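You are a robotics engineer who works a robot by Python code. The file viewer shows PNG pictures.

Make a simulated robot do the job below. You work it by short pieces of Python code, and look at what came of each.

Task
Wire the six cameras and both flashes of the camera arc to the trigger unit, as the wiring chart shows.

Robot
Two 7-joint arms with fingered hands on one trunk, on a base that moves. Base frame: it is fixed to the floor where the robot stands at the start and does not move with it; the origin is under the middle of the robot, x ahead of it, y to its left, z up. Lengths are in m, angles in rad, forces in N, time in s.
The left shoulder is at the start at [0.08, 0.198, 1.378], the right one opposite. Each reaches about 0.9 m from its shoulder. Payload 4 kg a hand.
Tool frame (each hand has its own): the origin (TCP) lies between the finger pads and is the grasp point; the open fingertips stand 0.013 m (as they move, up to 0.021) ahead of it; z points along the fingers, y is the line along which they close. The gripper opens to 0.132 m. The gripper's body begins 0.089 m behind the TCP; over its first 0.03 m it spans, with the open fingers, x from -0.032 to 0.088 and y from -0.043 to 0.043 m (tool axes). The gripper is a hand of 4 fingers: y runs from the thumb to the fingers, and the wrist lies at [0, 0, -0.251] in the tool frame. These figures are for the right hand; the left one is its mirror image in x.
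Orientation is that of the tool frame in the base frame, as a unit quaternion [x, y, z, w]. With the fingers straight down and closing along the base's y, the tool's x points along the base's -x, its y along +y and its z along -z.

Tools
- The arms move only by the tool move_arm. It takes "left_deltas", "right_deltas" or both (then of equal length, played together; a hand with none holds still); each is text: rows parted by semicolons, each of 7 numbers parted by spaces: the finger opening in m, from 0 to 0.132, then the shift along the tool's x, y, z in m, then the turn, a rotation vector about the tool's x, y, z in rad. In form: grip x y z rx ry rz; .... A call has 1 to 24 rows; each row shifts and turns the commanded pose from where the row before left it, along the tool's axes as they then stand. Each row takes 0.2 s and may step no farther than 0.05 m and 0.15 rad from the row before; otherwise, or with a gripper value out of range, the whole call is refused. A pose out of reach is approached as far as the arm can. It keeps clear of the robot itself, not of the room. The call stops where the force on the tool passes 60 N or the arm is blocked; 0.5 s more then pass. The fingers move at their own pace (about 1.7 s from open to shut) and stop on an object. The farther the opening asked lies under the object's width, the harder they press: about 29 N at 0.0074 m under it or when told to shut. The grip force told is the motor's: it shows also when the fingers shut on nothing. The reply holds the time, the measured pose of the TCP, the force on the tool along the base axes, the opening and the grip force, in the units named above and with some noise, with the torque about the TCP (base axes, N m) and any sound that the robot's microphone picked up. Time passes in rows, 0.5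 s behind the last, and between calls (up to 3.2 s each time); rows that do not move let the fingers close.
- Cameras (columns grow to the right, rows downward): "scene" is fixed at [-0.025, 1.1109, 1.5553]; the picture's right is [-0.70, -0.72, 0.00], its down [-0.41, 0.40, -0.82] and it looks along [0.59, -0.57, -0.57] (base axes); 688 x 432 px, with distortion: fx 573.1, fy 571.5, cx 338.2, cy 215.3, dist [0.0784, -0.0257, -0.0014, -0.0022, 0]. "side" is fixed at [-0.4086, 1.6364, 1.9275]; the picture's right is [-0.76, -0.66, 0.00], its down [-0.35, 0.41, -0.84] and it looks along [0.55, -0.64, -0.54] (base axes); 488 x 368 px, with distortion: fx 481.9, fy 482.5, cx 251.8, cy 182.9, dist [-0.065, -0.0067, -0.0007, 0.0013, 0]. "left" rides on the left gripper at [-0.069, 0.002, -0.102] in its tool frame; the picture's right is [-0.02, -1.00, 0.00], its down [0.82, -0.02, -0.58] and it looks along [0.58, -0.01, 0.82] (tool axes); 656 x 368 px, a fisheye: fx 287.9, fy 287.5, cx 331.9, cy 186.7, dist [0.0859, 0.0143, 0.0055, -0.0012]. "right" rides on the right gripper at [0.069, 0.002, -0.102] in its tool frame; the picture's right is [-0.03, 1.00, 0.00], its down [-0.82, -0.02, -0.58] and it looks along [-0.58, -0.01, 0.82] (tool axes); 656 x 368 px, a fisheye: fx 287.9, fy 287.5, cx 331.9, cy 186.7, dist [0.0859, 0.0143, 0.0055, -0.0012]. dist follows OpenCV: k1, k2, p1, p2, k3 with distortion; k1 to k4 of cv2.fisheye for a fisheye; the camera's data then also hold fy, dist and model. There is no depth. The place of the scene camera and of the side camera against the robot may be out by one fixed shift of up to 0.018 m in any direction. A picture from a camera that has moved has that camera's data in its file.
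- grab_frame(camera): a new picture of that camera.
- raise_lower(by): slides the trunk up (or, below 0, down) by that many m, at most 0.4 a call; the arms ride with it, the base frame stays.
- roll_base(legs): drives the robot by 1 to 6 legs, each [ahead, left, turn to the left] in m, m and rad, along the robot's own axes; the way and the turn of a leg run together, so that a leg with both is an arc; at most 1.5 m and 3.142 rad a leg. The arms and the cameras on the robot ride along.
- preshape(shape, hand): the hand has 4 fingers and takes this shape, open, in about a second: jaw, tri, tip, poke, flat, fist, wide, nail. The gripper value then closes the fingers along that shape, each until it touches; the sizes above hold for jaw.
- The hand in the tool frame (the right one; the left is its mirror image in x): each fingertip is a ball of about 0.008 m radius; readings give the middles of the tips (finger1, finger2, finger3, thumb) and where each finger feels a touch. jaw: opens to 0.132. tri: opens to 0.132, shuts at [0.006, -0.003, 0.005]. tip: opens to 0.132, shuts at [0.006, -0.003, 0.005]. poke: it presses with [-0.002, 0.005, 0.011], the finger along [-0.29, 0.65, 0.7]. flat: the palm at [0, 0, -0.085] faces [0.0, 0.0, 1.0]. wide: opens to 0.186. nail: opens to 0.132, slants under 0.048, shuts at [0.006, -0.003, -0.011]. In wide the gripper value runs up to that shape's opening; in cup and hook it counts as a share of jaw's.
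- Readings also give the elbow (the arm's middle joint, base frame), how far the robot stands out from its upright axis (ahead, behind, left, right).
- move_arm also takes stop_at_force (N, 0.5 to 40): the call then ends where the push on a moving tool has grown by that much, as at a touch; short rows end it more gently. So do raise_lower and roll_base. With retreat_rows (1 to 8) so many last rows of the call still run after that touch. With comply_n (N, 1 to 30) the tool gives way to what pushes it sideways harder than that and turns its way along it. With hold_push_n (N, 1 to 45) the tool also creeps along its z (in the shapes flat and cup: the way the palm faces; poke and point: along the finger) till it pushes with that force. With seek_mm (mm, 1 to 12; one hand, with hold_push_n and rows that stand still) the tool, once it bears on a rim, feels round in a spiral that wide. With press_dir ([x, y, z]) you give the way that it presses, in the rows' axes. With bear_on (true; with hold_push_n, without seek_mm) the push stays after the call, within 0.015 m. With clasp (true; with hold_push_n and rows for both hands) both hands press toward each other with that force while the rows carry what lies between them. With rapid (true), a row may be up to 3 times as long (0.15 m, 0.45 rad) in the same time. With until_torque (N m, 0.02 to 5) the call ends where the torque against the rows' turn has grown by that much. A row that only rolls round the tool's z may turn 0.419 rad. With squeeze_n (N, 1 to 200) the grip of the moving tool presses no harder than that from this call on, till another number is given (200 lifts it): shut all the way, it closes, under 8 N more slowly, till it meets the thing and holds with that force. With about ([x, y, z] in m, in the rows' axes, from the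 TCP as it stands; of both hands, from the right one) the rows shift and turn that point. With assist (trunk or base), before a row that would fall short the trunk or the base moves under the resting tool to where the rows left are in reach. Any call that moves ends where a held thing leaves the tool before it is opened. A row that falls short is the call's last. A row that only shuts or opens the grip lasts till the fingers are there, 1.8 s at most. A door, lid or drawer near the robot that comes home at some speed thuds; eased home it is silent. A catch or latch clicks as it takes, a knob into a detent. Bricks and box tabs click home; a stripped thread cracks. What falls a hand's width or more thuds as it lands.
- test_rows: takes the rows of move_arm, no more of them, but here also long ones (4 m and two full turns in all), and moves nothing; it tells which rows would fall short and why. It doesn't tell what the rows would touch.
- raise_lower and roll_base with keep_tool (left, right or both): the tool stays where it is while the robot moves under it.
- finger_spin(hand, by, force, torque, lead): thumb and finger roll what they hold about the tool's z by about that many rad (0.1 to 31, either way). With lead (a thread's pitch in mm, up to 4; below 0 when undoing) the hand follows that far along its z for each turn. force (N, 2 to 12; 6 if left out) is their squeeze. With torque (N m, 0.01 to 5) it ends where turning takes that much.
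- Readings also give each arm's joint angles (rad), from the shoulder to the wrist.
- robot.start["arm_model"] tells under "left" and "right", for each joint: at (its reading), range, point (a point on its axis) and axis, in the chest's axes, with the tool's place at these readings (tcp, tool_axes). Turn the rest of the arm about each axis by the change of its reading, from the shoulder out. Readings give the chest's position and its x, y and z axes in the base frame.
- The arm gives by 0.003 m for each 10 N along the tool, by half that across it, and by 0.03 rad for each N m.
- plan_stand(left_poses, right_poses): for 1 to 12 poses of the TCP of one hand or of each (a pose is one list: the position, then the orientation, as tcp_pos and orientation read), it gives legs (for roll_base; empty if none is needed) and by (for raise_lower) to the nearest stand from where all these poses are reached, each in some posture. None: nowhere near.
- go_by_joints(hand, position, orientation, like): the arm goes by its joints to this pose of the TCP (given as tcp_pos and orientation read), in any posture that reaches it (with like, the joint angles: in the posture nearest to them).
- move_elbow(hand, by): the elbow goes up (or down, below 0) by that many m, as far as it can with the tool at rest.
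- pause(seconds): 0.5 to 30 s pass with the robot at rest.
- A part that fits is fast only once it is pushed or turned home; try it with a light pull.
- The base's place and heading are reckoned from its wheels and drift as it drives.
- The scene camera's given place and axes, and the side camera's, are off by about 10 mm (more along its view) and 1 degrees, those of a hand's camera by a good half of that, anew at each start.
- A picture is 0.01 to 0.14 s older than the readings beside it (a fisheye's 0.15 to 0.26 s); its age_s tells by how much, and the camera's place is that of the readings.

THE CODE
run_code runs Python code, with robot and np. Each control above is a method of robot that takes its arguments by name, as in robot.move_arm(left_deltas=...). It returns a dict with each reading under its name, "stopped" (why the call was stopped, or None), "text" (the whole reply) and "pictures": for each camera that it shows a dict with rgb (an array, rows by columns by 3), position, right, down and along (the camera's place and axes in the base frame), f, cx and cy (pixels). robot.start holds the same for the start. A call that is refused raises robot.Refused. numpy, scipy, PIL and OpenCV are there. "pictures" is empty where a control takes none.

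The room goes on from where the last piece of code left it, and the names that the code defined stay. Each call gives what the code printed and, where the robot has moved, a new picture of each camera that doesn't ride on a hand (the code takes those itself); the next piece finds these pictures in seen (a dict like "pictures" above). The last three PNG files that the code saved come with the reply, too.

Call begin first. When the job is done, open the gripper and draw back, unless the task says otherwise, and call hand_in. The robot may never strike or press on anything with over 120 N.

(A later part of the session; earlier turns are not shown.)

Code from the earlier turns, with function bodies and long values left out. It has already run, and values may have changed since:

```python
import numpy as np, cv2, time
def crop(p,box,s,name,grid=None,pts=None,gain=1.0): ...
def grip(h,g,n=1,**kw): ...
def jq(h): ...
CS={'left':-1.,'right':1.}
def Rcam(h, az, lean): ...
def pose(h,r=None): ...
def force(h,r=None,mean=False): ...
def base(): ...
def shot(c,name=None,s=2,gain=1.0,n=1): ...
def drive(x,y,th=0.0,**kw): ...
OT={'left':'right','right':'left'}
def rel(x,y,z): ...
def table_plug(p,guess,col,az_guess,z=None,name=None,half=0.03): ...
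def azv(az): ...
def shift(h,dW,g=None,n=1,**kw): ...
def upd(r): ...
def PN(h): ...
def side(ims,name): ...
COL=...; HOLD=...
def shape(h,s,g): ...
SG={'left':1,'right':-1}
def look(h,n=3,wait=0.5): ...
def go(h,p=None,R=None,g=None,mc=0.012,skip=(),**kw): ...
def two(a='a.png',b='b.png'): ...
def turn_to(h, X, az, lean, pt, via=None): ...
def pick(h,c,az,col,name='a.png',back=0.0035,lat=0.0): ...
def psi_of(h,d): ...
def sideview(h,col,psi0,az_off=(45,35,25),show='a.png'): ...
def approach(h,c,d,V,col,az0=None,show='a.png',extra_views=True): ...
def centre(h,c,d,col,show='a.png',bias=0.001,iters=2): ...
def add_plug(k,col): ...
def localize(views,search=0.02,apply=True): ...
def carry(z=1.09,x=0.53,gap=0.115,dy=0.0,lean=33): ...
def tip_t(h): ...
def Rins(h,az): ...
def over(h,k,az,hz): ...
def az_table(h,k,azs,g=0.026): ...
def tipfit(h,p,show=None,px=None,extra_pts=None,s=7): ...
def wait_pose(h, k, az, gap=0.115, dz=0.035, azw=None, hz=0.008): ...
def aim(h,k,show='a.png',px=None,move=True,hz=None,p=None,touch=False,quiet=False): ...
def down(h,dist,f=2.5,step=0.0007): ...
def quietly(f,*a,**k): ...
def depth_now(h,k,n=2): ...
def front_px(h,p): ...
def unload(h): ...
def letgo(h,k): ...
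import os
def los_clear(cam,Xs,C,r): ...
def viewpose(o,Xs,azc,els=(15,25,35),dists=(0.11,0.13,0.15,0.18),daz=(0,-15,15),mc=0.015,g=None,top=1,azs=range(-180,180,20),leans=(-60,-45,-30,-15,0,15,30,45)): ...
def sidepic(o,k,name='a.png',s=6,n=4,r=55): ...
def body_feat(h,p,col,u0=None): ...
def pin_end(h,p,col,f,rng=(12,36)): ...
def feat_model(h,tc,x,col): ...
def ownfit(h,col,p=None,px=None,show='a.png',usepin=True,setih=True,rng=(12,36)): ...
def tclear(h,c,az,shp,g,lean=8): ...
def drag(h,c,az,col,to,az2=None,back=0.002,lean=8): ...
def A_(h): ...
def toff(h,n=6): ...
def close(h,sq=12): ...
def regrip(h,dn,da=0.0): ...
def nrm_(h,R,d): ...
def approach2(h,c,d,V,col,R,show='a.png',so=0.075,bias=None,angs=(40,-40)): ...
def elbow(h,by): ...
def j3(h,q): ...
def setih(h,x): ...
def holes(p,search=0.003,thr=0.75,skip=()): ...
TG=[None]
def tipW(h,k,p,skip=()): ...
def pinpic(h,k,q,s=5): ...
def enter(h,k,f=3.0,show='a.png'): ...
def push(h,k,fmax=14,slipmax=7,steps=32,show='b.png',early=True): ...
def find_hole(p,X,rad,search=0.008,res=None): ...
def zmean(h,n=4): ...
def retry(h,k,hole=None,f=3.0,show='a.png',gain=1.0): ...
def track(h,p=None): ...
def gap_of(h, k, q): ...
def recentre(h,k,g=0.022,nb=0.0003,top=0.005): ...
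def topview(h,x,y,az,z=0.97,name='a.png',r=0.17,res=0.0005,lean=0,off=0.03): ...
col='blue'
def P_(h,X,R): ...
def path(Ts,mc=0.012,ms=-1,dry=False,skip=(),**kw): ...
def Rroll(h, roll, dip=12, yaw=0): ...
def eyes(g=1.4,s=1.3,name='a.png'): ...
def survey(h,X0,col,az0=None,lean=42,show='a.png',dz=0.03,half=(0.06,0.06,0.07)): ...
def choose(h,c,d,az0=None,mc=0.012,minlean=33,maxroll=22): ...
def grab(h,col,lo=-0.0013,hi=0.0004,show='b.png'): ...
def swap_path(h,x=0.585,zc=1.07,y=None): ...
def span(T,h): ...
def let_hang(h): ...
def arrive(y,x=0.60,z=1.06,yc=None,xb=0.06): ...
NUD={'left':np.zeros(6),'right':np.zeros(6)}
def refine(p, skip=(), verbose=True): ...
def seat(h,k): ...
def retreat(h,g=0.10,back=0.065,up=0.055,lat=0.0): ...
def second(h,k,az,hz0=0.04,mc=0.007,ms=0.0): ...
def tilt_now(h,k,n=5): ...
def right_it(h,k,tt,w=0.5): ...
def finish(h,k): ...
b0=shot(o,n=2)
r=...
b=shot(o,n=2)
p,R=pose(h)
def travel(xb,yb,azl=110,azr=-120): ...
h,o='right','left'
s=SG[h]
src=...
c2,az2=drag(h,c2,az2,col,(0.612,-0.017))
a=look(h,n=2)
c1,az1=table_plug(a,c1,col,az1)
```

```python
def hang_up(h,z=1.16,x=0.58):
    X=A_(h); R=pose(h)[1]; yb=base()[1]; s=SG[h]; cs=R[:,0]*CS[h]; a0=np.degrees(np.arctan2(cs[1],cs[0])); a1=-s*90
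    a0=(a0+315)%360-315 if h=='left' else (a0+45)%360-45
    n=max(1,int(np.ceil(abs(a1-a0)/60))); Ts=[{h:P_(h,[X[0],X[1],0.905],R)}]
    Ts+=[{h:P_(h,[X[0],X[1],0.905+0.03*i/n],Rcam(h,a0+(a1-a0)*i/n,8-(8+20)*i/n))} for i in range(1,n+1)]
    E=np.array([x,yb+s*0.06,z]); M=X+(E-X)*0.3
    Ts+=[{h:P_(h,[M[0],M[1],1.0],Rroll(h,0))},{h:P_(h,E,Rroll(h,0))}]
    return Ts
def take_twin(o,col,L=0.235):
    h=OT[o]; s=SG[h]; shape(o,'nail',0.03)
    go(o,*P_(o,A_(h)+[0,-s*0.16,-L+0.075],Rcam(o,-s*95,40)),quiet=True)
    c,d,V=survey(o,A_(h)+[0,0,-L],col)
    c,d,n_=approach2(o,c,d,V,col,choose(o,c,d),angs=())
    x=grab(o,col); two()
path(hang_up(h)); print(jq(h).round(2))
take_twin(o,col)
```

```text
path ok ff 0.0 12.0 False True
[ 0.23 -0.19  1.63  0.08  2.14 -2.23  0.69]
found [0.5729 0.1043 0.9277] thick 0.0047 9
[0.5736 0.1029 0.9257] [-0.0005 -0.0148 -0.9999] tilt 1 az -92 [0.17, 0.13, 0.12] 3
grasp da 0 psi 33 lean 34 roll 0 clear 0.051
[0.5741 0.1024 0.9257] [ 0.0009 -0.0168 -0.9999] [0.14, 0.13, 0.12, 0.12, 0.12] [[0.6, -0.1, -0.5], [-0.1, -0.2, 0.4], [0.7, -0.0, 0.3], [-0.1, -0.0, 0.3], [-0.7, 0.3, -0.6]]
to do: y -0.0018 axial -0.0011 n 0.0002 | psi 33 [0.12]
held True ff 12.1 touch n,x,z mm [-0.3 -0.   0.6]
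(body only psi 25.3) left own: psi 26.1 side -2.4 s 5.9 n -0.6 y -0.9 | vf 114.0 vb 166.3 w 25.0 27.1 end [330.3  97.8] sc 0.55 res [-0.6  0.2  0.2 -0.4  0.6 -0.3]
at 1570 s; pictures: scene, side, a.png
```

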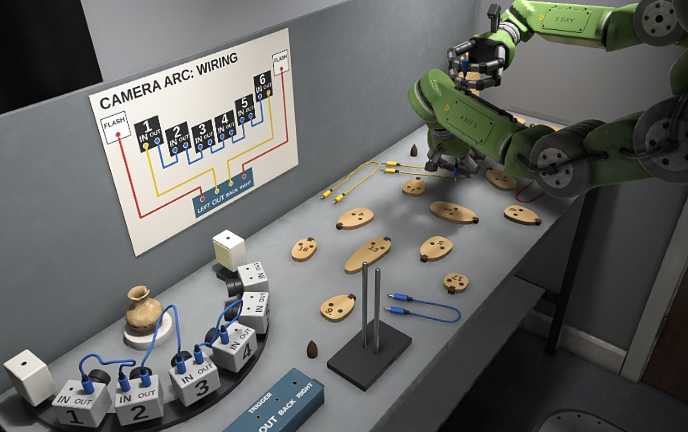

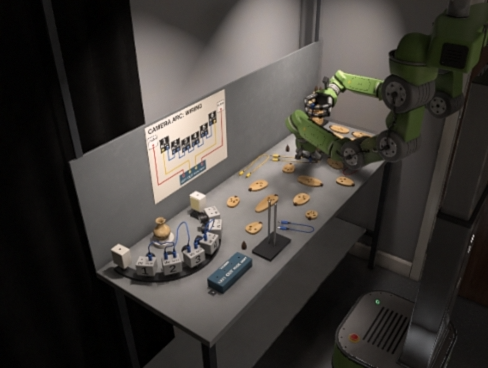

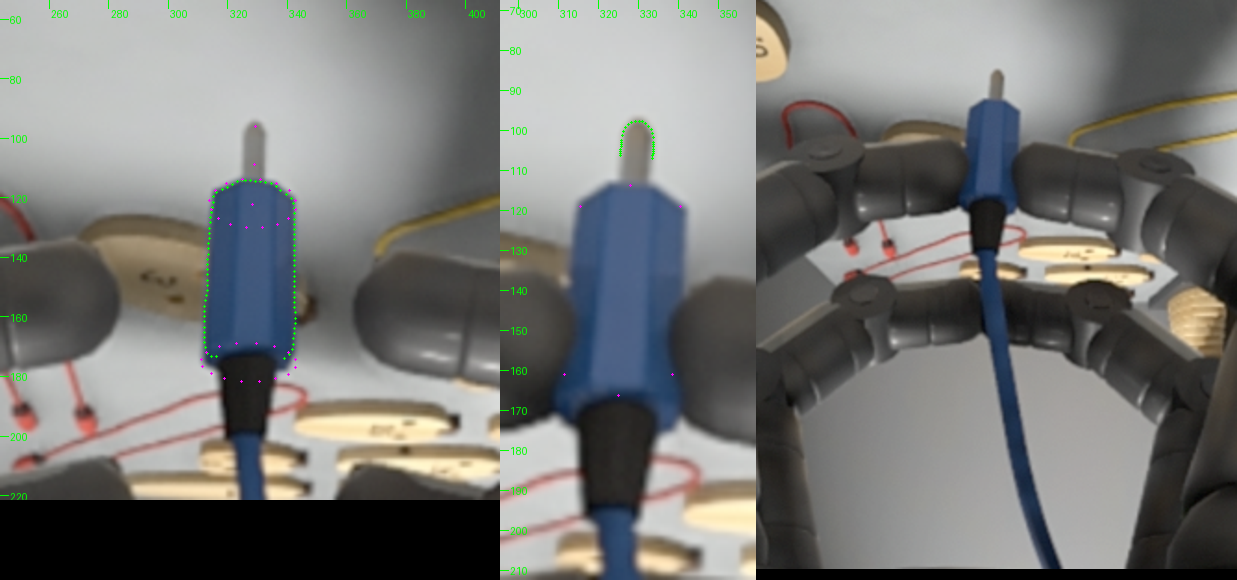

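```python
path(swap_path(h)); eyes(name='b.png',s=1.0); ownfit(o,col,show=None)
X=let_hang(h)
c,d,V=survey(h,X+[-0.015,-s*0.005,0],col)
```

```text
path ok ff 11.5 11.8 True True
(body only psi 26.6) left own: psi 28.9 side -4.2 s 6.3 n -0.7 y -0.5 | vf 113.1 vb 166.1 w 27.3 26.5 end [331.7  94.8] sc 0.72 res [-1.7  0.3  0.4 -0.1  0.  -0.1]
found [0.5766 0.1425 1.0049] thick 0.0045 24
[0.5772 0.1426 1.007 ] [-0.0411  0.121  -0.9918] tilt 7 az 109 [0.2, 0.16, 0.17] 3
at 1596 s; pictures: scene, side, b.png, a.png
```

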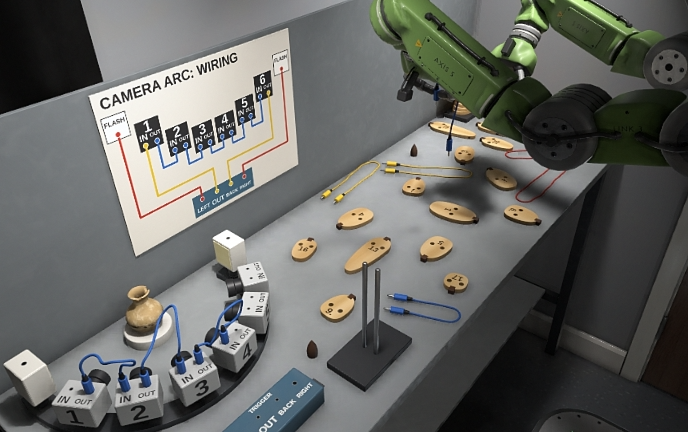

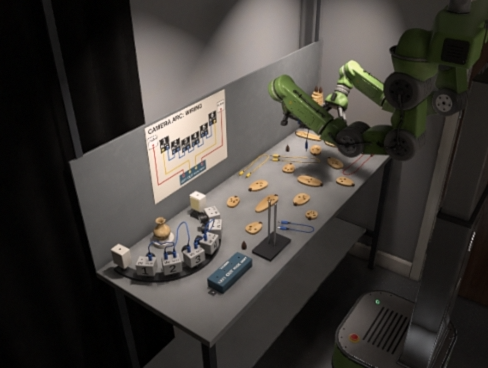

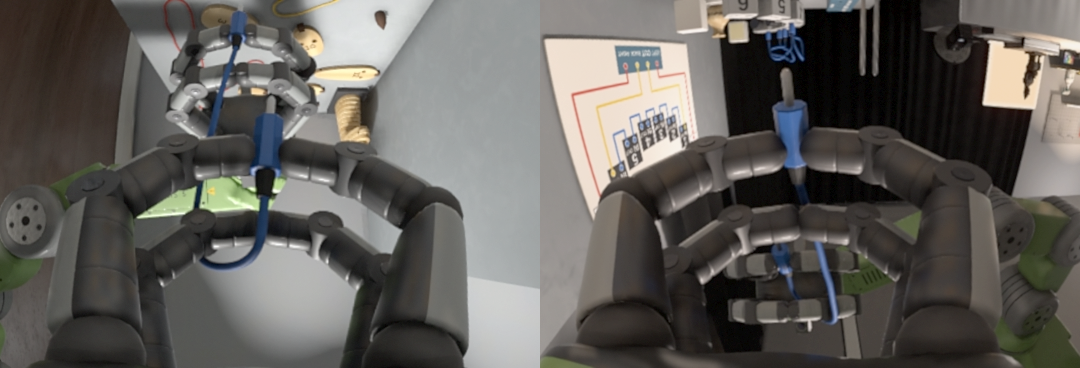

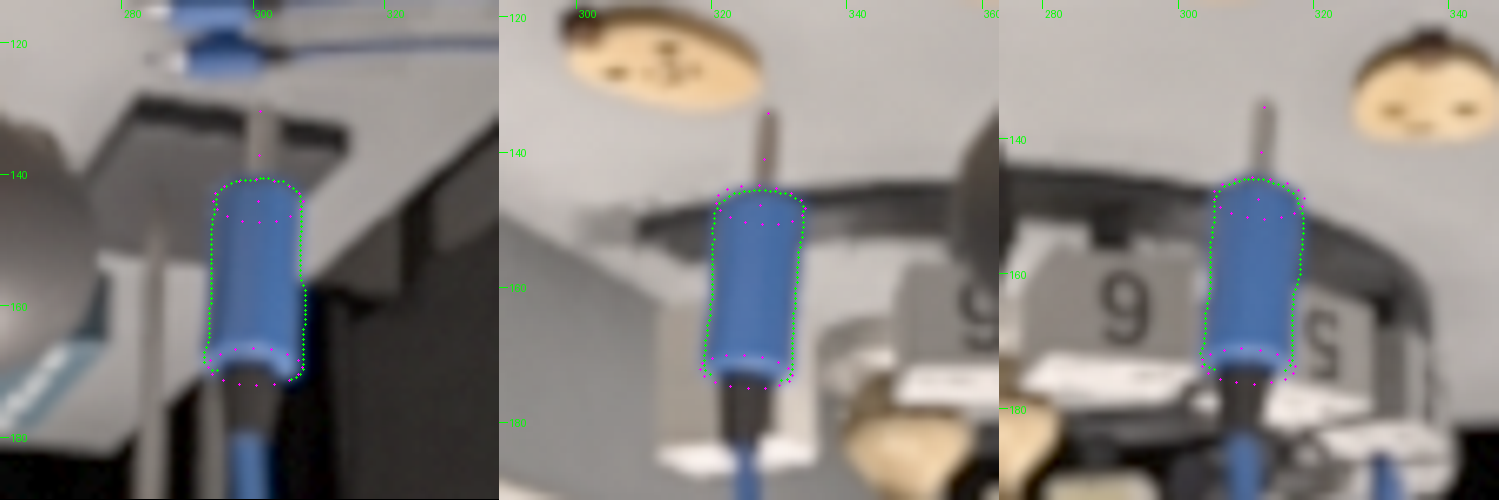

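```python
c,d,n_=approach2(h,c,d,V,col,choose(h,c,d),angs=())
x=grab(h,col); two(); os.replace('a.png','b.png')
def to_carry(h):
    o=OT[h]; s=SG[h]; yb=base()[1]
    path([{h:P_(h,[0.58,yb+s*0.075,1.06],Rcam(h,s*93,38)),o:P_(o,[0.59,yb-s*0.035,1.11],Rcam(o,-s*93,40))},carry(z=1.10,x=0.54)],ms=0.0)
    upd(robot.pause(seconds=0.6)); return [ownfit(hh,COL[0],show=None)[1] for hh in HOLD]
ims=to_carry(h)
a,b=arrive(0.69,x=0.60,z=1.07,yc=0.70)
side([crop(q,(60,0,600,368),1.3,None,gain=1.4) for q in (a,b)],'a.png')
az_table('left','4O',range(50,150,10)); az_table('right','5I',range(-120,-45,15))
```

```text
grasp da 0 psi 33 lean 40 roll 2 clear 0.035
[0.5773 0.1423 1.0074] [-0.0376  0.1539 -0.9874] [0.15, 0.18, 0.19, 13.74, 4.04] [[0.7, 0.5, 0.6], [0.8, -0.6, -0.5], [-0.8, 0.2, 0.3], [0.0, -0.0, -0.2], [-0.1, -0.0, -0.3]]
Traceback (most recent call last):
  File "code176", line 1, in <module>
    c,d,n_=approach2(h,c,d,V,col,choose(h,c,d),angs=())
           ~~~~~~~~~^^^^^^^^^^^^^^^^^^^^^^^^^^^^^^^^^^^
Unsafe: bad fit
at 1600 s; pictures: scene, side, a.png
```

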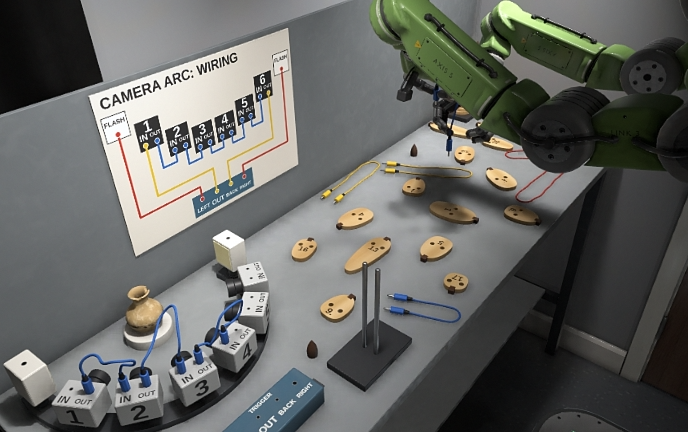

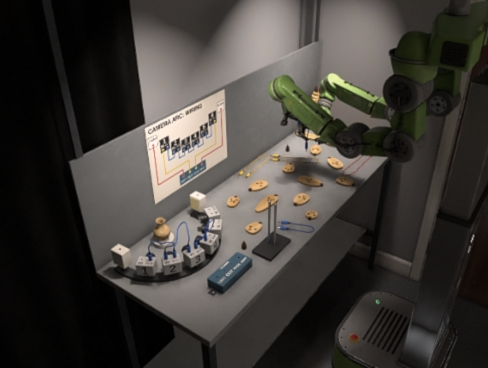

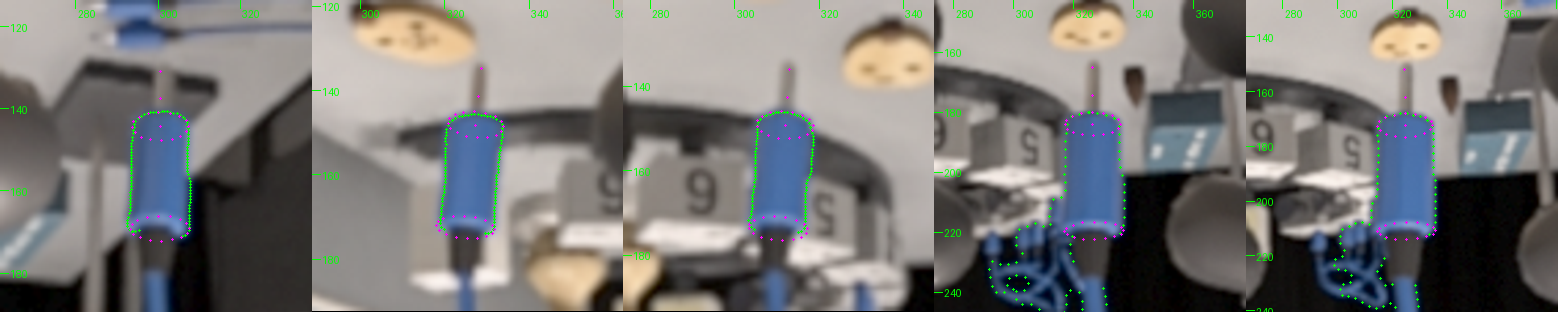

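```python
src=open('lib28.py').read().replace("if max(info['med'])>0.8","if sum(m<0.6 for m in info['med'])<3").split('BIAS.update')[0]; open('lib28.py','w').write(src); exec(src)
c,d,n_=approach2(h,c,d,V,col,choose(h,c,d),angs=())
x=grab(h,col); two()
```

```text
grasp da 0 psi 33 lean 40 roll 2 clear 0.035
[0.5773 0.1425 1.0072] [-0.0365  0.1536 -0.9875] [0.14, 0.18, 0.16, 10.68, 4.16] [[0.8, 0.4, 0.6], [0.7, -0.6, -0.5], [-0.8, 0.2, 0.2], [0.0, -0.1, -0.3], [-0.2, 0.0, -0.1]]
to do: y -0.0007 axial 0.0007 n 0.0001 | psi 33 [0.17]
held True ff 11.5 touch n,x,z mm [-0.8  0.3  1.9]
(body only psi 35.8) right own: psi 36.6 side 0.2 s 4.6 n -1.3 y -1.3 | vf 109.4 vb 167.4 w 27.1 27.5 end [312.5  87.8] sc 0.39 res [-0.4  0.1  0.2  0.5 -0.9  0.5]
at 1614 s; pictures: scene, side, a.png
```

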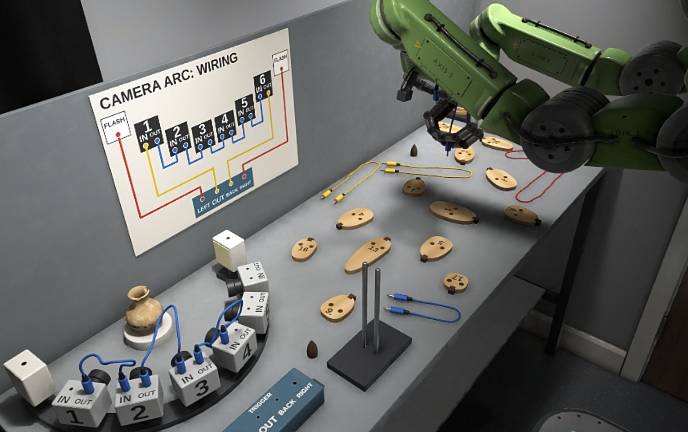

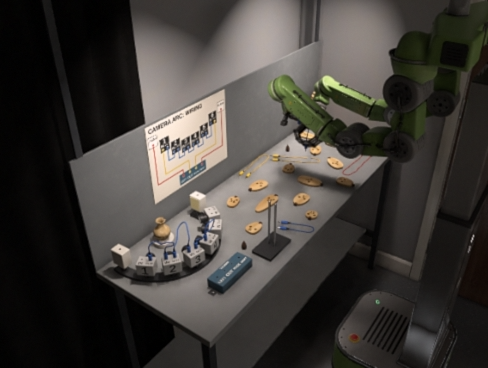

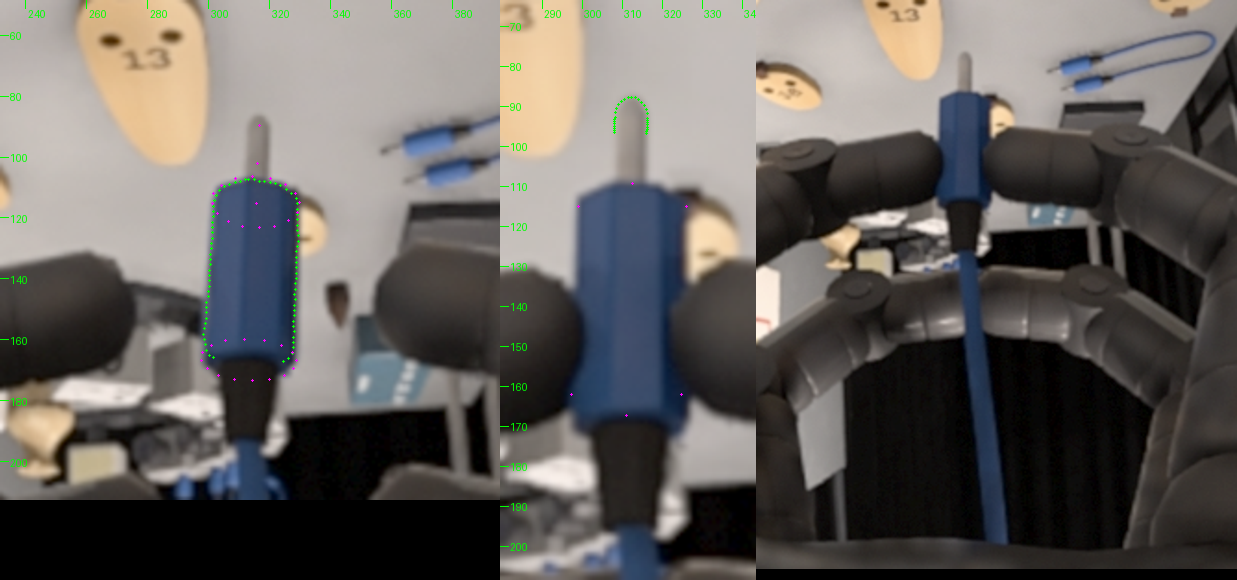

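```python
def to_carry(h):
    o=OT[h]; s=SG[h]; yb=base()[1]
    path([{h:P_(h,[0.58,yb+s*0.075,1.06],Rcam(h,s*93,38)),o:P_(o,[0.59,yb-s*0.035,1.11],Rcam(o,-s*93,40))},carry(z=1.10,x=0.54)],ms=-0.02)
    upd(robot.pause(seconds=0.6)); return [ownfit(hh,COL[0],show=None)[1] for hh in HOLD]
ims=to_carry(h)
a,b=arrive(0.69,x=0.60,z=1.07,yc=0.70)
side([crop(q,(60,0,600,368),1.3,None,gain=1.4) for q in (a,b)],'a.png')
az_table('left','4O',range(50,150,10)); az_table('right','5I',range(-120,-45,15))
```

```text
path ok ff 12.0 12.2 True True
(body only psi 27.2) left own: psi 28.3 side -2.6 s 5.7 n -0.6 y -1.1 | vf 113.9 vb 167.6 w 25.0 27.5 end [331.1  96.3] sc 0.46 res [-0.8  0.2  0.2 -0.3  0.4 -0.2]
(body only psi 36.4) right own: psi 36.6 side 0.1 s 4.6 n -1.2 y -1.3 | vf 109.2 vb 167.4 w 25.9 23.2 end [312.6  87.9] sc 0.44 res [-0.2  0.1  0.1 -0.1  0.2  0.2]
base [ 0.066   0.6901 -0.0016] None
path ok ff 11.8 11.7 True True
coarse shift [ 0.001   0.0035 -0.    ] score 3.73
holes 9 rms mm 0.63 base [0.0667 0.6913 0.0027]
az 50 clear 0.0016 p4I | top 0.0083 cam4 | sight 0.016 | ik 0.0001 q5-7 [ 1.13 -2.1  -2.92]
az 60 clear 0.0056 p4I | top 0.0082 cam4 | sight 0.013 | ik 0.0001 q5-7 [ 1.15 -2.06 -2.77]
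az 70 clear 0.0094 p4I | top 0.0083 cam4 | sight 0.010 | ik 0.0000 q5-7 [ 1.15 -2.01 -2.64]
az 80 clear 0.0131 p4I | top 0.0084 cam4 | sight 0.005 | ik 0.0000 q5-7 [ 1.13 -1.95 -2.5 ]
az 90 clear 0.0166 p4I | top 0.0086 cam4 | sight 0.001 | ik 0.0002 q5-7 [ 1.09 -1.88 -2.37]
az 100 clear 0.0190 p4I | top 0.0087 cam4 | sight -0.002 | ik 0.0001 q5-7 [ 1.04 -1.8  -2.23]
az 110 clear 0.0161 p4I | top 0.0086 cam4 | sight -0.001 | ik 0.0002 q5-7 [ 0.97 -1.71 -2.09]
az 120 clear 0.0131 p4I | top 0.0085 cam4 | sight 0.001 | ik 0.0000 q5-7 [ 0.89 -1.63 -1.94]
az 130 clear 0.0099 p4I | top 0.0083 cam4 | sight 0.006 | ik 0.0000 q5-7 [ 0.79 -1.55 -1.78]
az 140 clear 0.0065 p4I | top 0.0082 cam4 | sight 0.010 | ik 0.0000 q5-7 [ 0.68 -1.48 -1.6 ]
az -120 clear 0.0160 r4I | top 0.0078 cam5 | sight 0.071 | ik 0.0000 q5-7 [ 0.95 -1.48 -2.13]
az -105 clear 0.0247 r4I | top 0.0078 cam5 | sight 0.071 | ik 0.0000 q5-7 [ 1.1  -1.64 -2.35]
az -90 clear 0.0322 r4I | top 0.0077 cam5 | sight 0.071 | ik 0.0000 q5-7 [ 1.2  -1.79 -2.54]
az -75 clear 0.0384 p4I | top 0.0077 cam5 | sight 0.071 | ik 0.0001 q5-7 [ 1.24 -1.91 -2.75]
az -60 clear 0.0356 r4I | top 0.0077 cam5 | sight 0.071 | ik 0.0008 q5-7 [ 1.23 -1.99 -2.96]
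at 1623 s; pictures: scene, side, a.png
```

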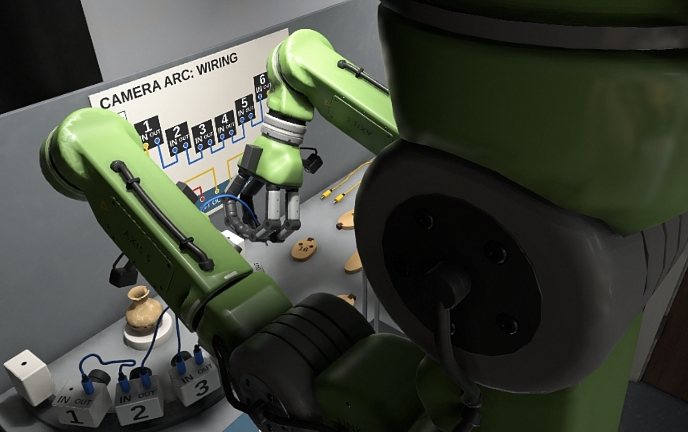

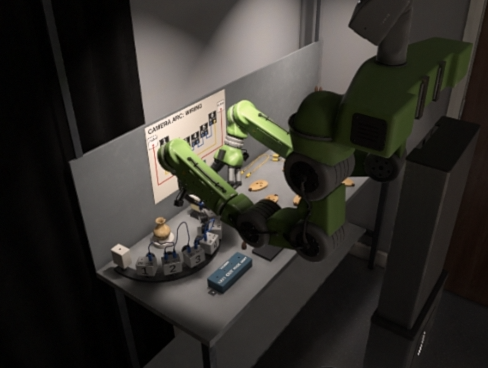

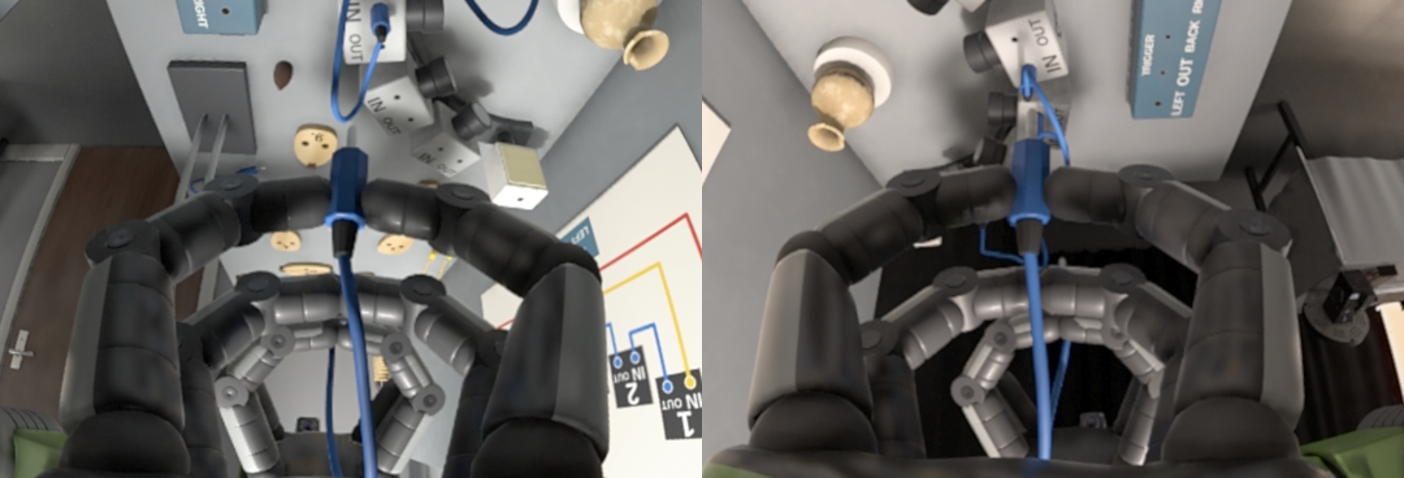

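```python
h,o='left','right'; k='4O'; az=72
def off(T,dv): return {hh:(T[hh][0]+np.array(dv,float),T[hh][1]) for hh in T}
mk=lambda hz,dz:{h:over(h,k,az,hz),o:wait_pose(h,k,az,azw=-95,hz=hz,dz=dz,gap=0.12)}
Ts=[off(mk(0.12,0.01),[0.03,-0.055,0]),off(mk(0.025,0.03),[0.03,-0.055,0]),mk(0.018,0.035)]
path(Ts,dry=True); path(Ts,ms=0.0,mc=0.008,ds=0.01)
a,b=eyes(); x,im=ownfit(h,col,show='b.png'); print(force(h))
```

```text
0 [0.0312, 'other', 0.0, 0.0497] {'left': array([-0.26,  0.57,  0.64,  0.54,  1.31, -2.25, -2.28]), 'right': array([ 0.15,  0.16,  0.97,  0.75,  1.49, -2.36, -2.14])}
1 [0.0369, 'other', 0.0, 0.0427] {'left': array([-0.26,  0.67,  0.32,  0.53,  1.13, -1.95, -2.56]), 'right': array([ 0.15,  0.19,  0.75,  0.79,  1.33, -2.16, -2.36])}
2 [0.0152, 'r4I', 0.0, 0.0402] {'left': array([-0.17,  0.4 ,  0.53,  0.69,  1.22, -2.12, -2.5 ]), 'right': array([ 0.04,  0.02,  0.84,  0.92,  1.31, -2.12, -2.26])}
path ok ff 12.1 12.2 True True
(body only psi 27.8) left own: psi 28.1 side -3.8 s 5.4 n -0.5 y -0.6 | vf 113.8 vb 168.0 w 25.8 26.5 end [331.2  96.9] sc 0.32 res [-0.1  0.   0.  -0.1  0.  -0.1]
[ 0.317   0.1718 -0.3   ]
at 1632 s; pictures: scene, side, a.png, b.png
```

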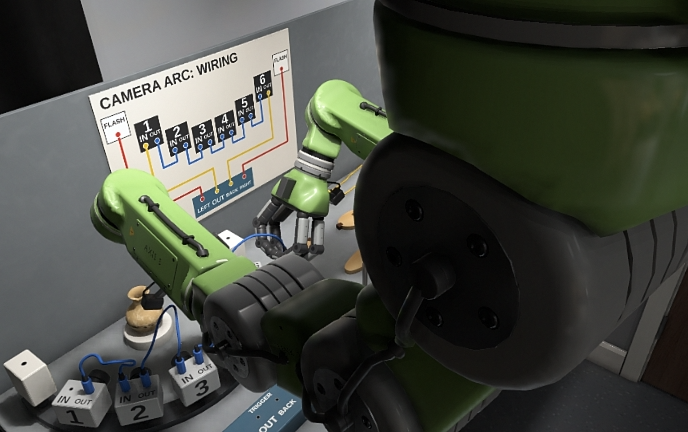

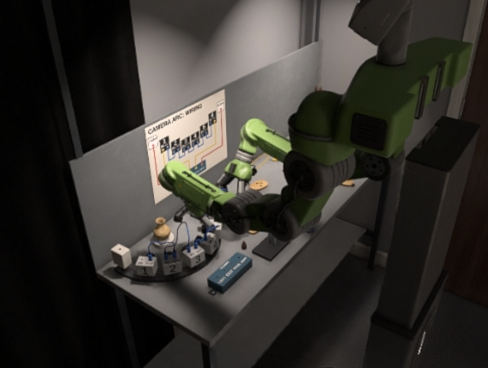

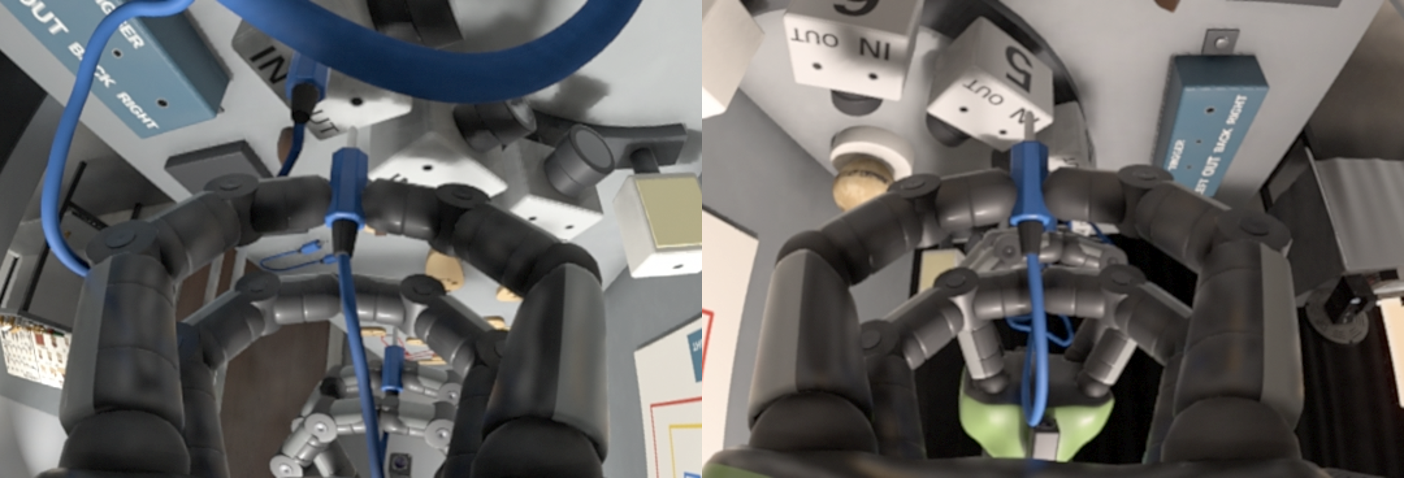

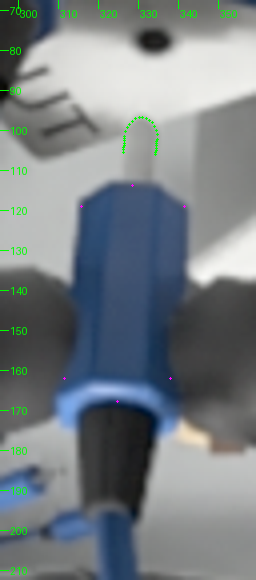

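```python
TG[0]=k
for i in range(2):
    e,q,H,pn=tipW(h,k,look(h,n=4)); print((e*1000).round(2),list(H)); shift(h,[-e[0],-e[1],-0.004 if i else 0],n=2)
path([{o:(pose(o)[0]-[0,0,0.008],pose(o)[1])}],ms=0)
p=look(h,n=3); crop(p,(130,0,530,230),2.2,'b.png',gain=1.4)
e=enter(h,k)
```

```text
[ 1.29  4.07 17.57] ['4O', '5I', '6O', 'FR', 'TB', 'TR']
[-0.68  0.17 17.51] ['4O', '5I', '6I', '6O', 'FR', 'TR']
path ok ff 11.6 11.4 True True
tip [ 0.53 -0.41 14.08] True 6
tip [ 0.29 -0.08  3.59] True 3
down: stopped in row 14 (l F [0.2 0.1 0.9] ff 12.0 True
now tip [ 0.02 -0.16 -3.91] pinch [-0.8  0.9 27.5]
at 1642 s; pictures: scene, side, b.png, a.png
```

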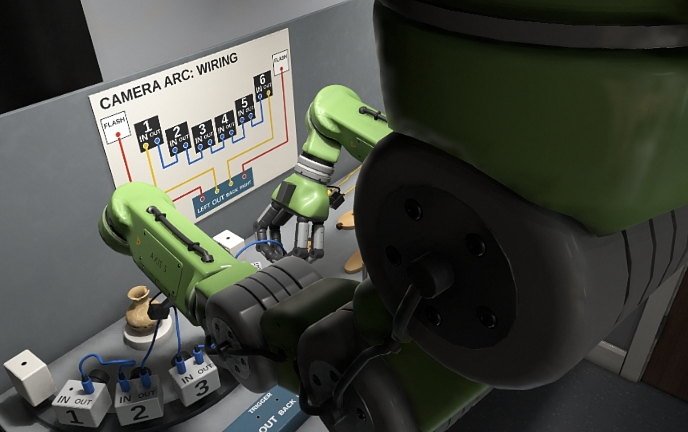

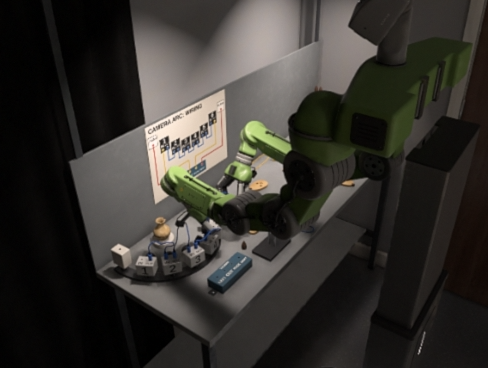

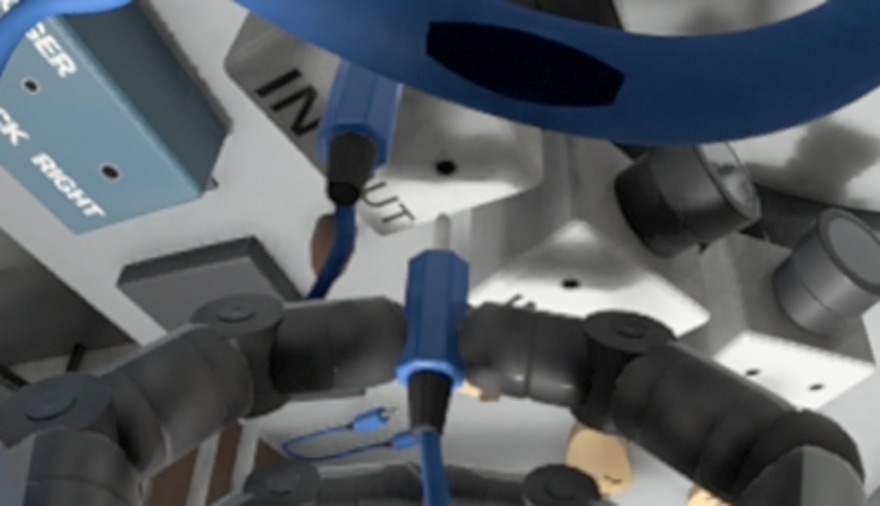

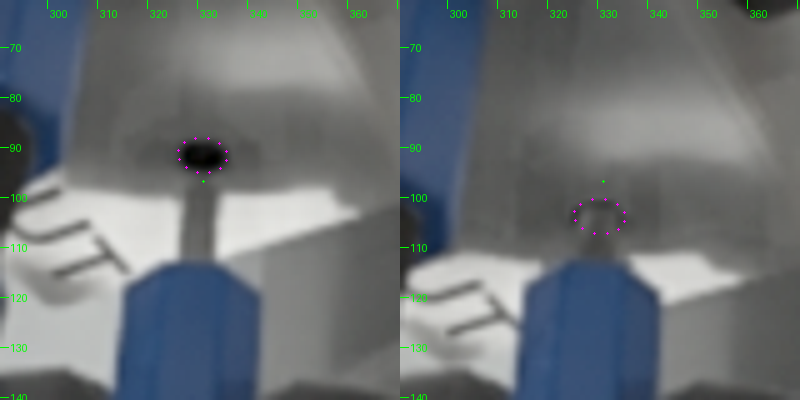

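```python
def seat(h,k):
    t=toff(h,2); good=abs(t[0])<0.0016; print('touch',np.round(np.array(t)*1000,1))
    for att in range(2):
        snap,why,F=push(h,k,fmax=14 if good else 7.0,slipmax=6.5 if good else 4,early=good)
        if snap and F[2]>10: return True
        if snap: return push(h,k,early=False,fmax=12,slipmax=9)[1] in('force','slip')
        e,q,H,pn=tipW(h,k,shot(h,n=3),skip=(k,)); gap,f=gap_of(h,k,q); print('gap %.1f'%(gap*1000))
        if gap<0.008: return finish(h,k)
        unload(h); x,im,tt=tilt_now(h,k)
        if att==0: right_it(h,k,tt)
    return False
ok=seat(h,k); print(ok)
if ok:
    print(letgo(h,k)); grip(h,0.045); eyes()
```

```text
touch [0.1 0.5 0.7]
['heard: snap']
push 2.2/0.2/-3.9 4.1/0.4/-6.0 2.6/0.5/-8.1 2.8/0.6/-8.0 4.0/0.6/-8.5 4.2/0.9/-8.2 5.3/1.2/-8.4 6.0/1.4/-8.5 7.0/1.9/-9.9 8.0/2.0/-9.9 8.5/2.7/-10.9 10.3/3.0/-10.3 8.1/3.3/-12.6 8.3/3.6/-13.5* 8.4/4.0/-14.1 10.3/4.2/-14.2 11.9/4.7/-14.3 14.1/5.3/-14.1 | force snap True F [-1.9  0.  14.1] ff 11.9 [[-0.0195, 0.0043, -0.0075], None, None, [-0.0188, -0.0077, -0.0094]]
True
None
at 1679 s; pictures: scene, side, b.png, a.png
```

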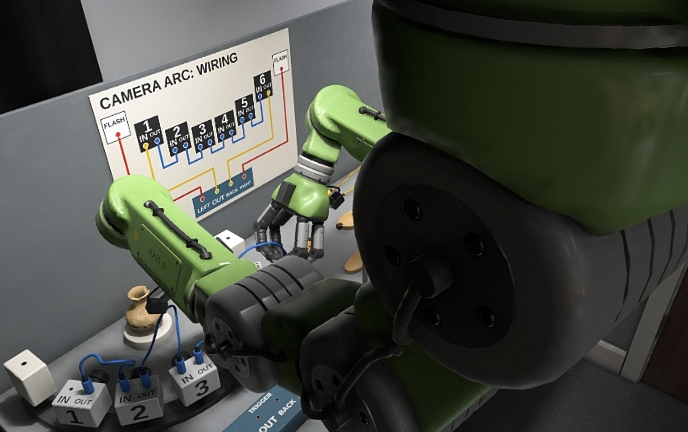

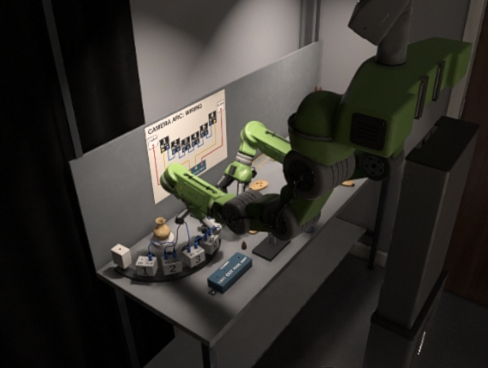

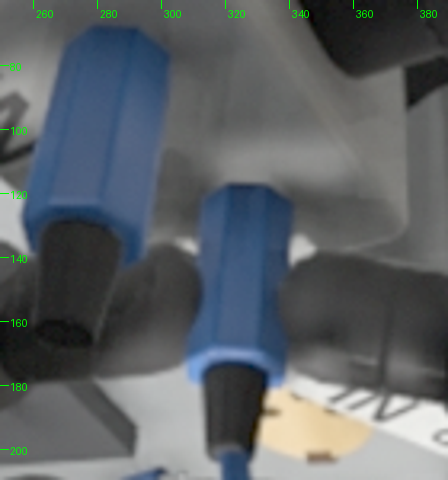

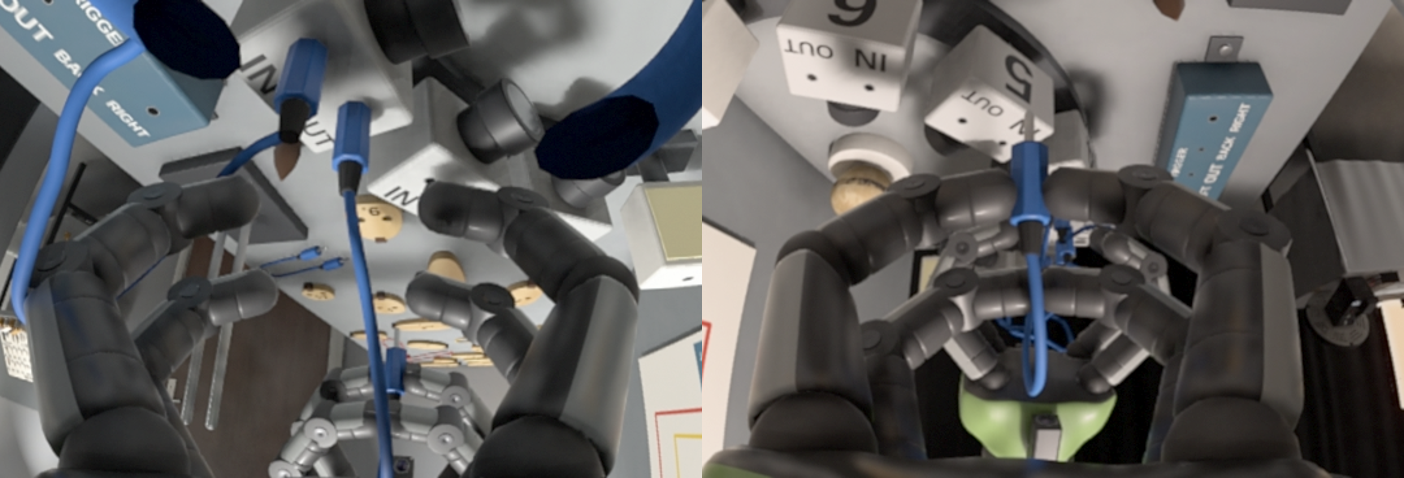

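```python
st=retreat(h,g=0.045,back=0.02,up=0.035); a=shot(h,n=2)
if not st: st=retreat(h,g=0.045,back=0.035,up=0.05)
b=shot(h,n=2); side([crop(q,(60,0,600,368),1.3,None,gain=1.4) for q in (a,b)],'a.png')
```

```text
>> stopped in row 11 (left hand): the force on the tool changed by as much as was asked; the commanded pose now lies on the row's line, as far along as the tool got
STOPPED stopped in row 11 (left hand): the force on the tool changed by as much as was asked; the commanded pose now lies on the row's line, as far along as the tool got
retreat stopped in row 11 (left hand): the force on the tool changed by as much as was asked; the commanded pose now lies on the row's line, as far along as the tool got [ 1.5  0.9 -1.7] other ff 12.1
at 1682 s; pictures: scene, side, a.png
```

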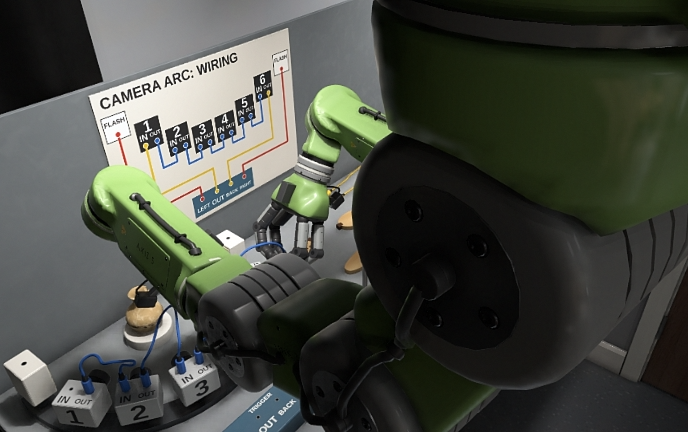

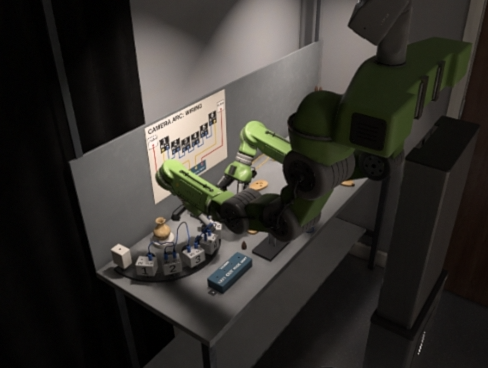

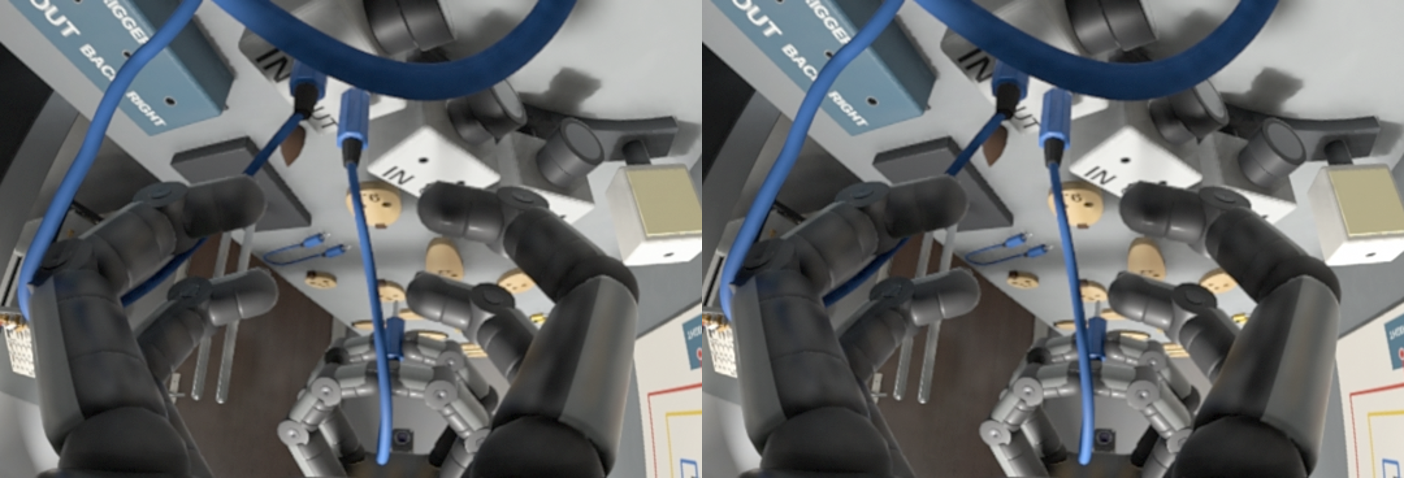

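```python
R=pose(h)[1]; shift(h,-R[:,1]*0.018+azv(72)*0.008+[0,0,-0.008],n=6); print(force(h).round(1)); a=shot(h,n=2)
r=shift(h,[0,0,0.03],n=10,stop_at_force=1.5); print(force(h).round(1)); b=shot(h,n=2)
side([crop(q,(0,0,450,368),1.5,None,gain=1.6) for q in (a,b)],'a.png')
```

```text
[-0.4  0.1  0.4]
[-1.1  0.6 -0.8]
at 1686 s; pictures: scene, side, a.png
```

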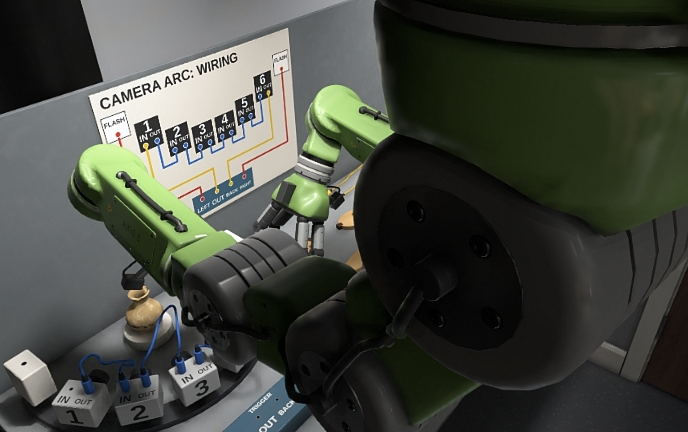

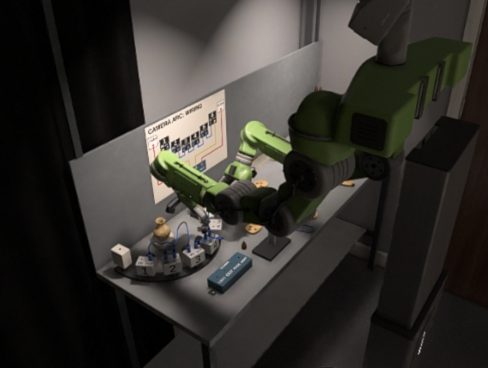

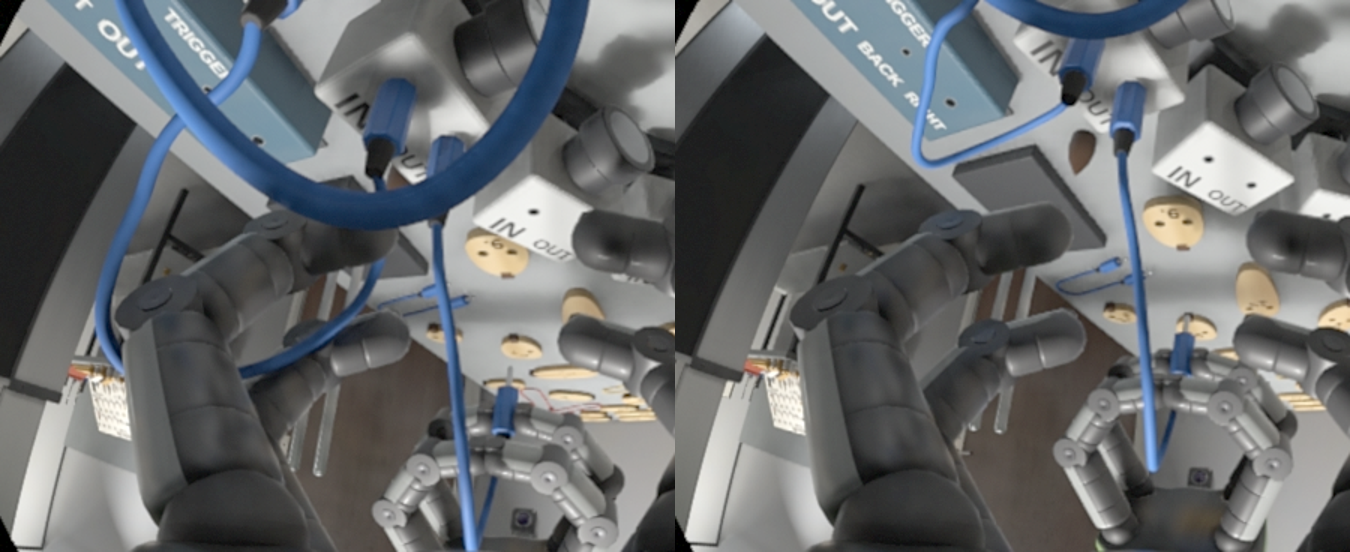

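```python
st=retreat(h,g=0.045,back=0.04,up=0.05)
p,R=pose(h); go(h,p+[-0.02,0.05,0.04],quiet=True)
h,o='right','left'; k='5I'; az_table(h,k,(-100,-85,-70))
e=second(h,k,-80); crop(shot(h,n=2),(0,0,656,368),1.4,'b.png',gain=1.4)
```

```text
retreat None [-0.6  0.2 -0.6] other ff 12.2
az -100 clear 0.0018 r4O | top 0.0077 cam5 | sight 0.043 | ik 0.0000 q5-7 [ 1.14 -1.69 -2.42]
az -85 clear 0.0069 r4O | top 0.0077 cam5 | sight 0.043 | ik 0.0000 q5-7 [ 1.22 -1.83 -2.61]
az -70 clear 0.0153 r4O | top 0.0077 cam5 | sight 0.043 | ik 0.0000 q5-7 [ 1.24 -1.93 -2.83]
path ok ff 0.0 12.7 False True
(body only psi 42.9) right own: psi 42.0 side -2.1 s 4.3 n -1.1 y -0.9 | vf 108.4 vb 169.2 w 26.9 29.4 end [310.6  84.4] sc 0.44 res [ 0.3 -0.1 -0.1 -0.4  0.9 -0.3]
path ok ff 0.0 12.4 False True
(body only psi 42.6) right own: psi 45.0 side -1.6 s 4.5 n -1.4 y -1.0 | vf 108.4 vb 169.3 w 27.5 28.9 end [310.3  81.9] sc 0.60 res [-1.   0.3  0.2  0.1 -0.1  0.1]
tip [ 1.25 -0.32 12.54] True 5
tip [ 0.29 -0.63  3.58] True 5
tip [-0.29  0.9   4.19] True 5
tip [-0.4  -0.49  3.23] True 5
tip [-0.1  -0.02  4.04] True 5
down: stopped in row 9 (ri F [-0.2 -0.8  0.2] ff 11.7 True
now tip [ 0.43 -0.42  0.43] pinch [-0.2 -1.6 30.8]
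at 1708 s; pictures: scene, side, a.png, b.png
```

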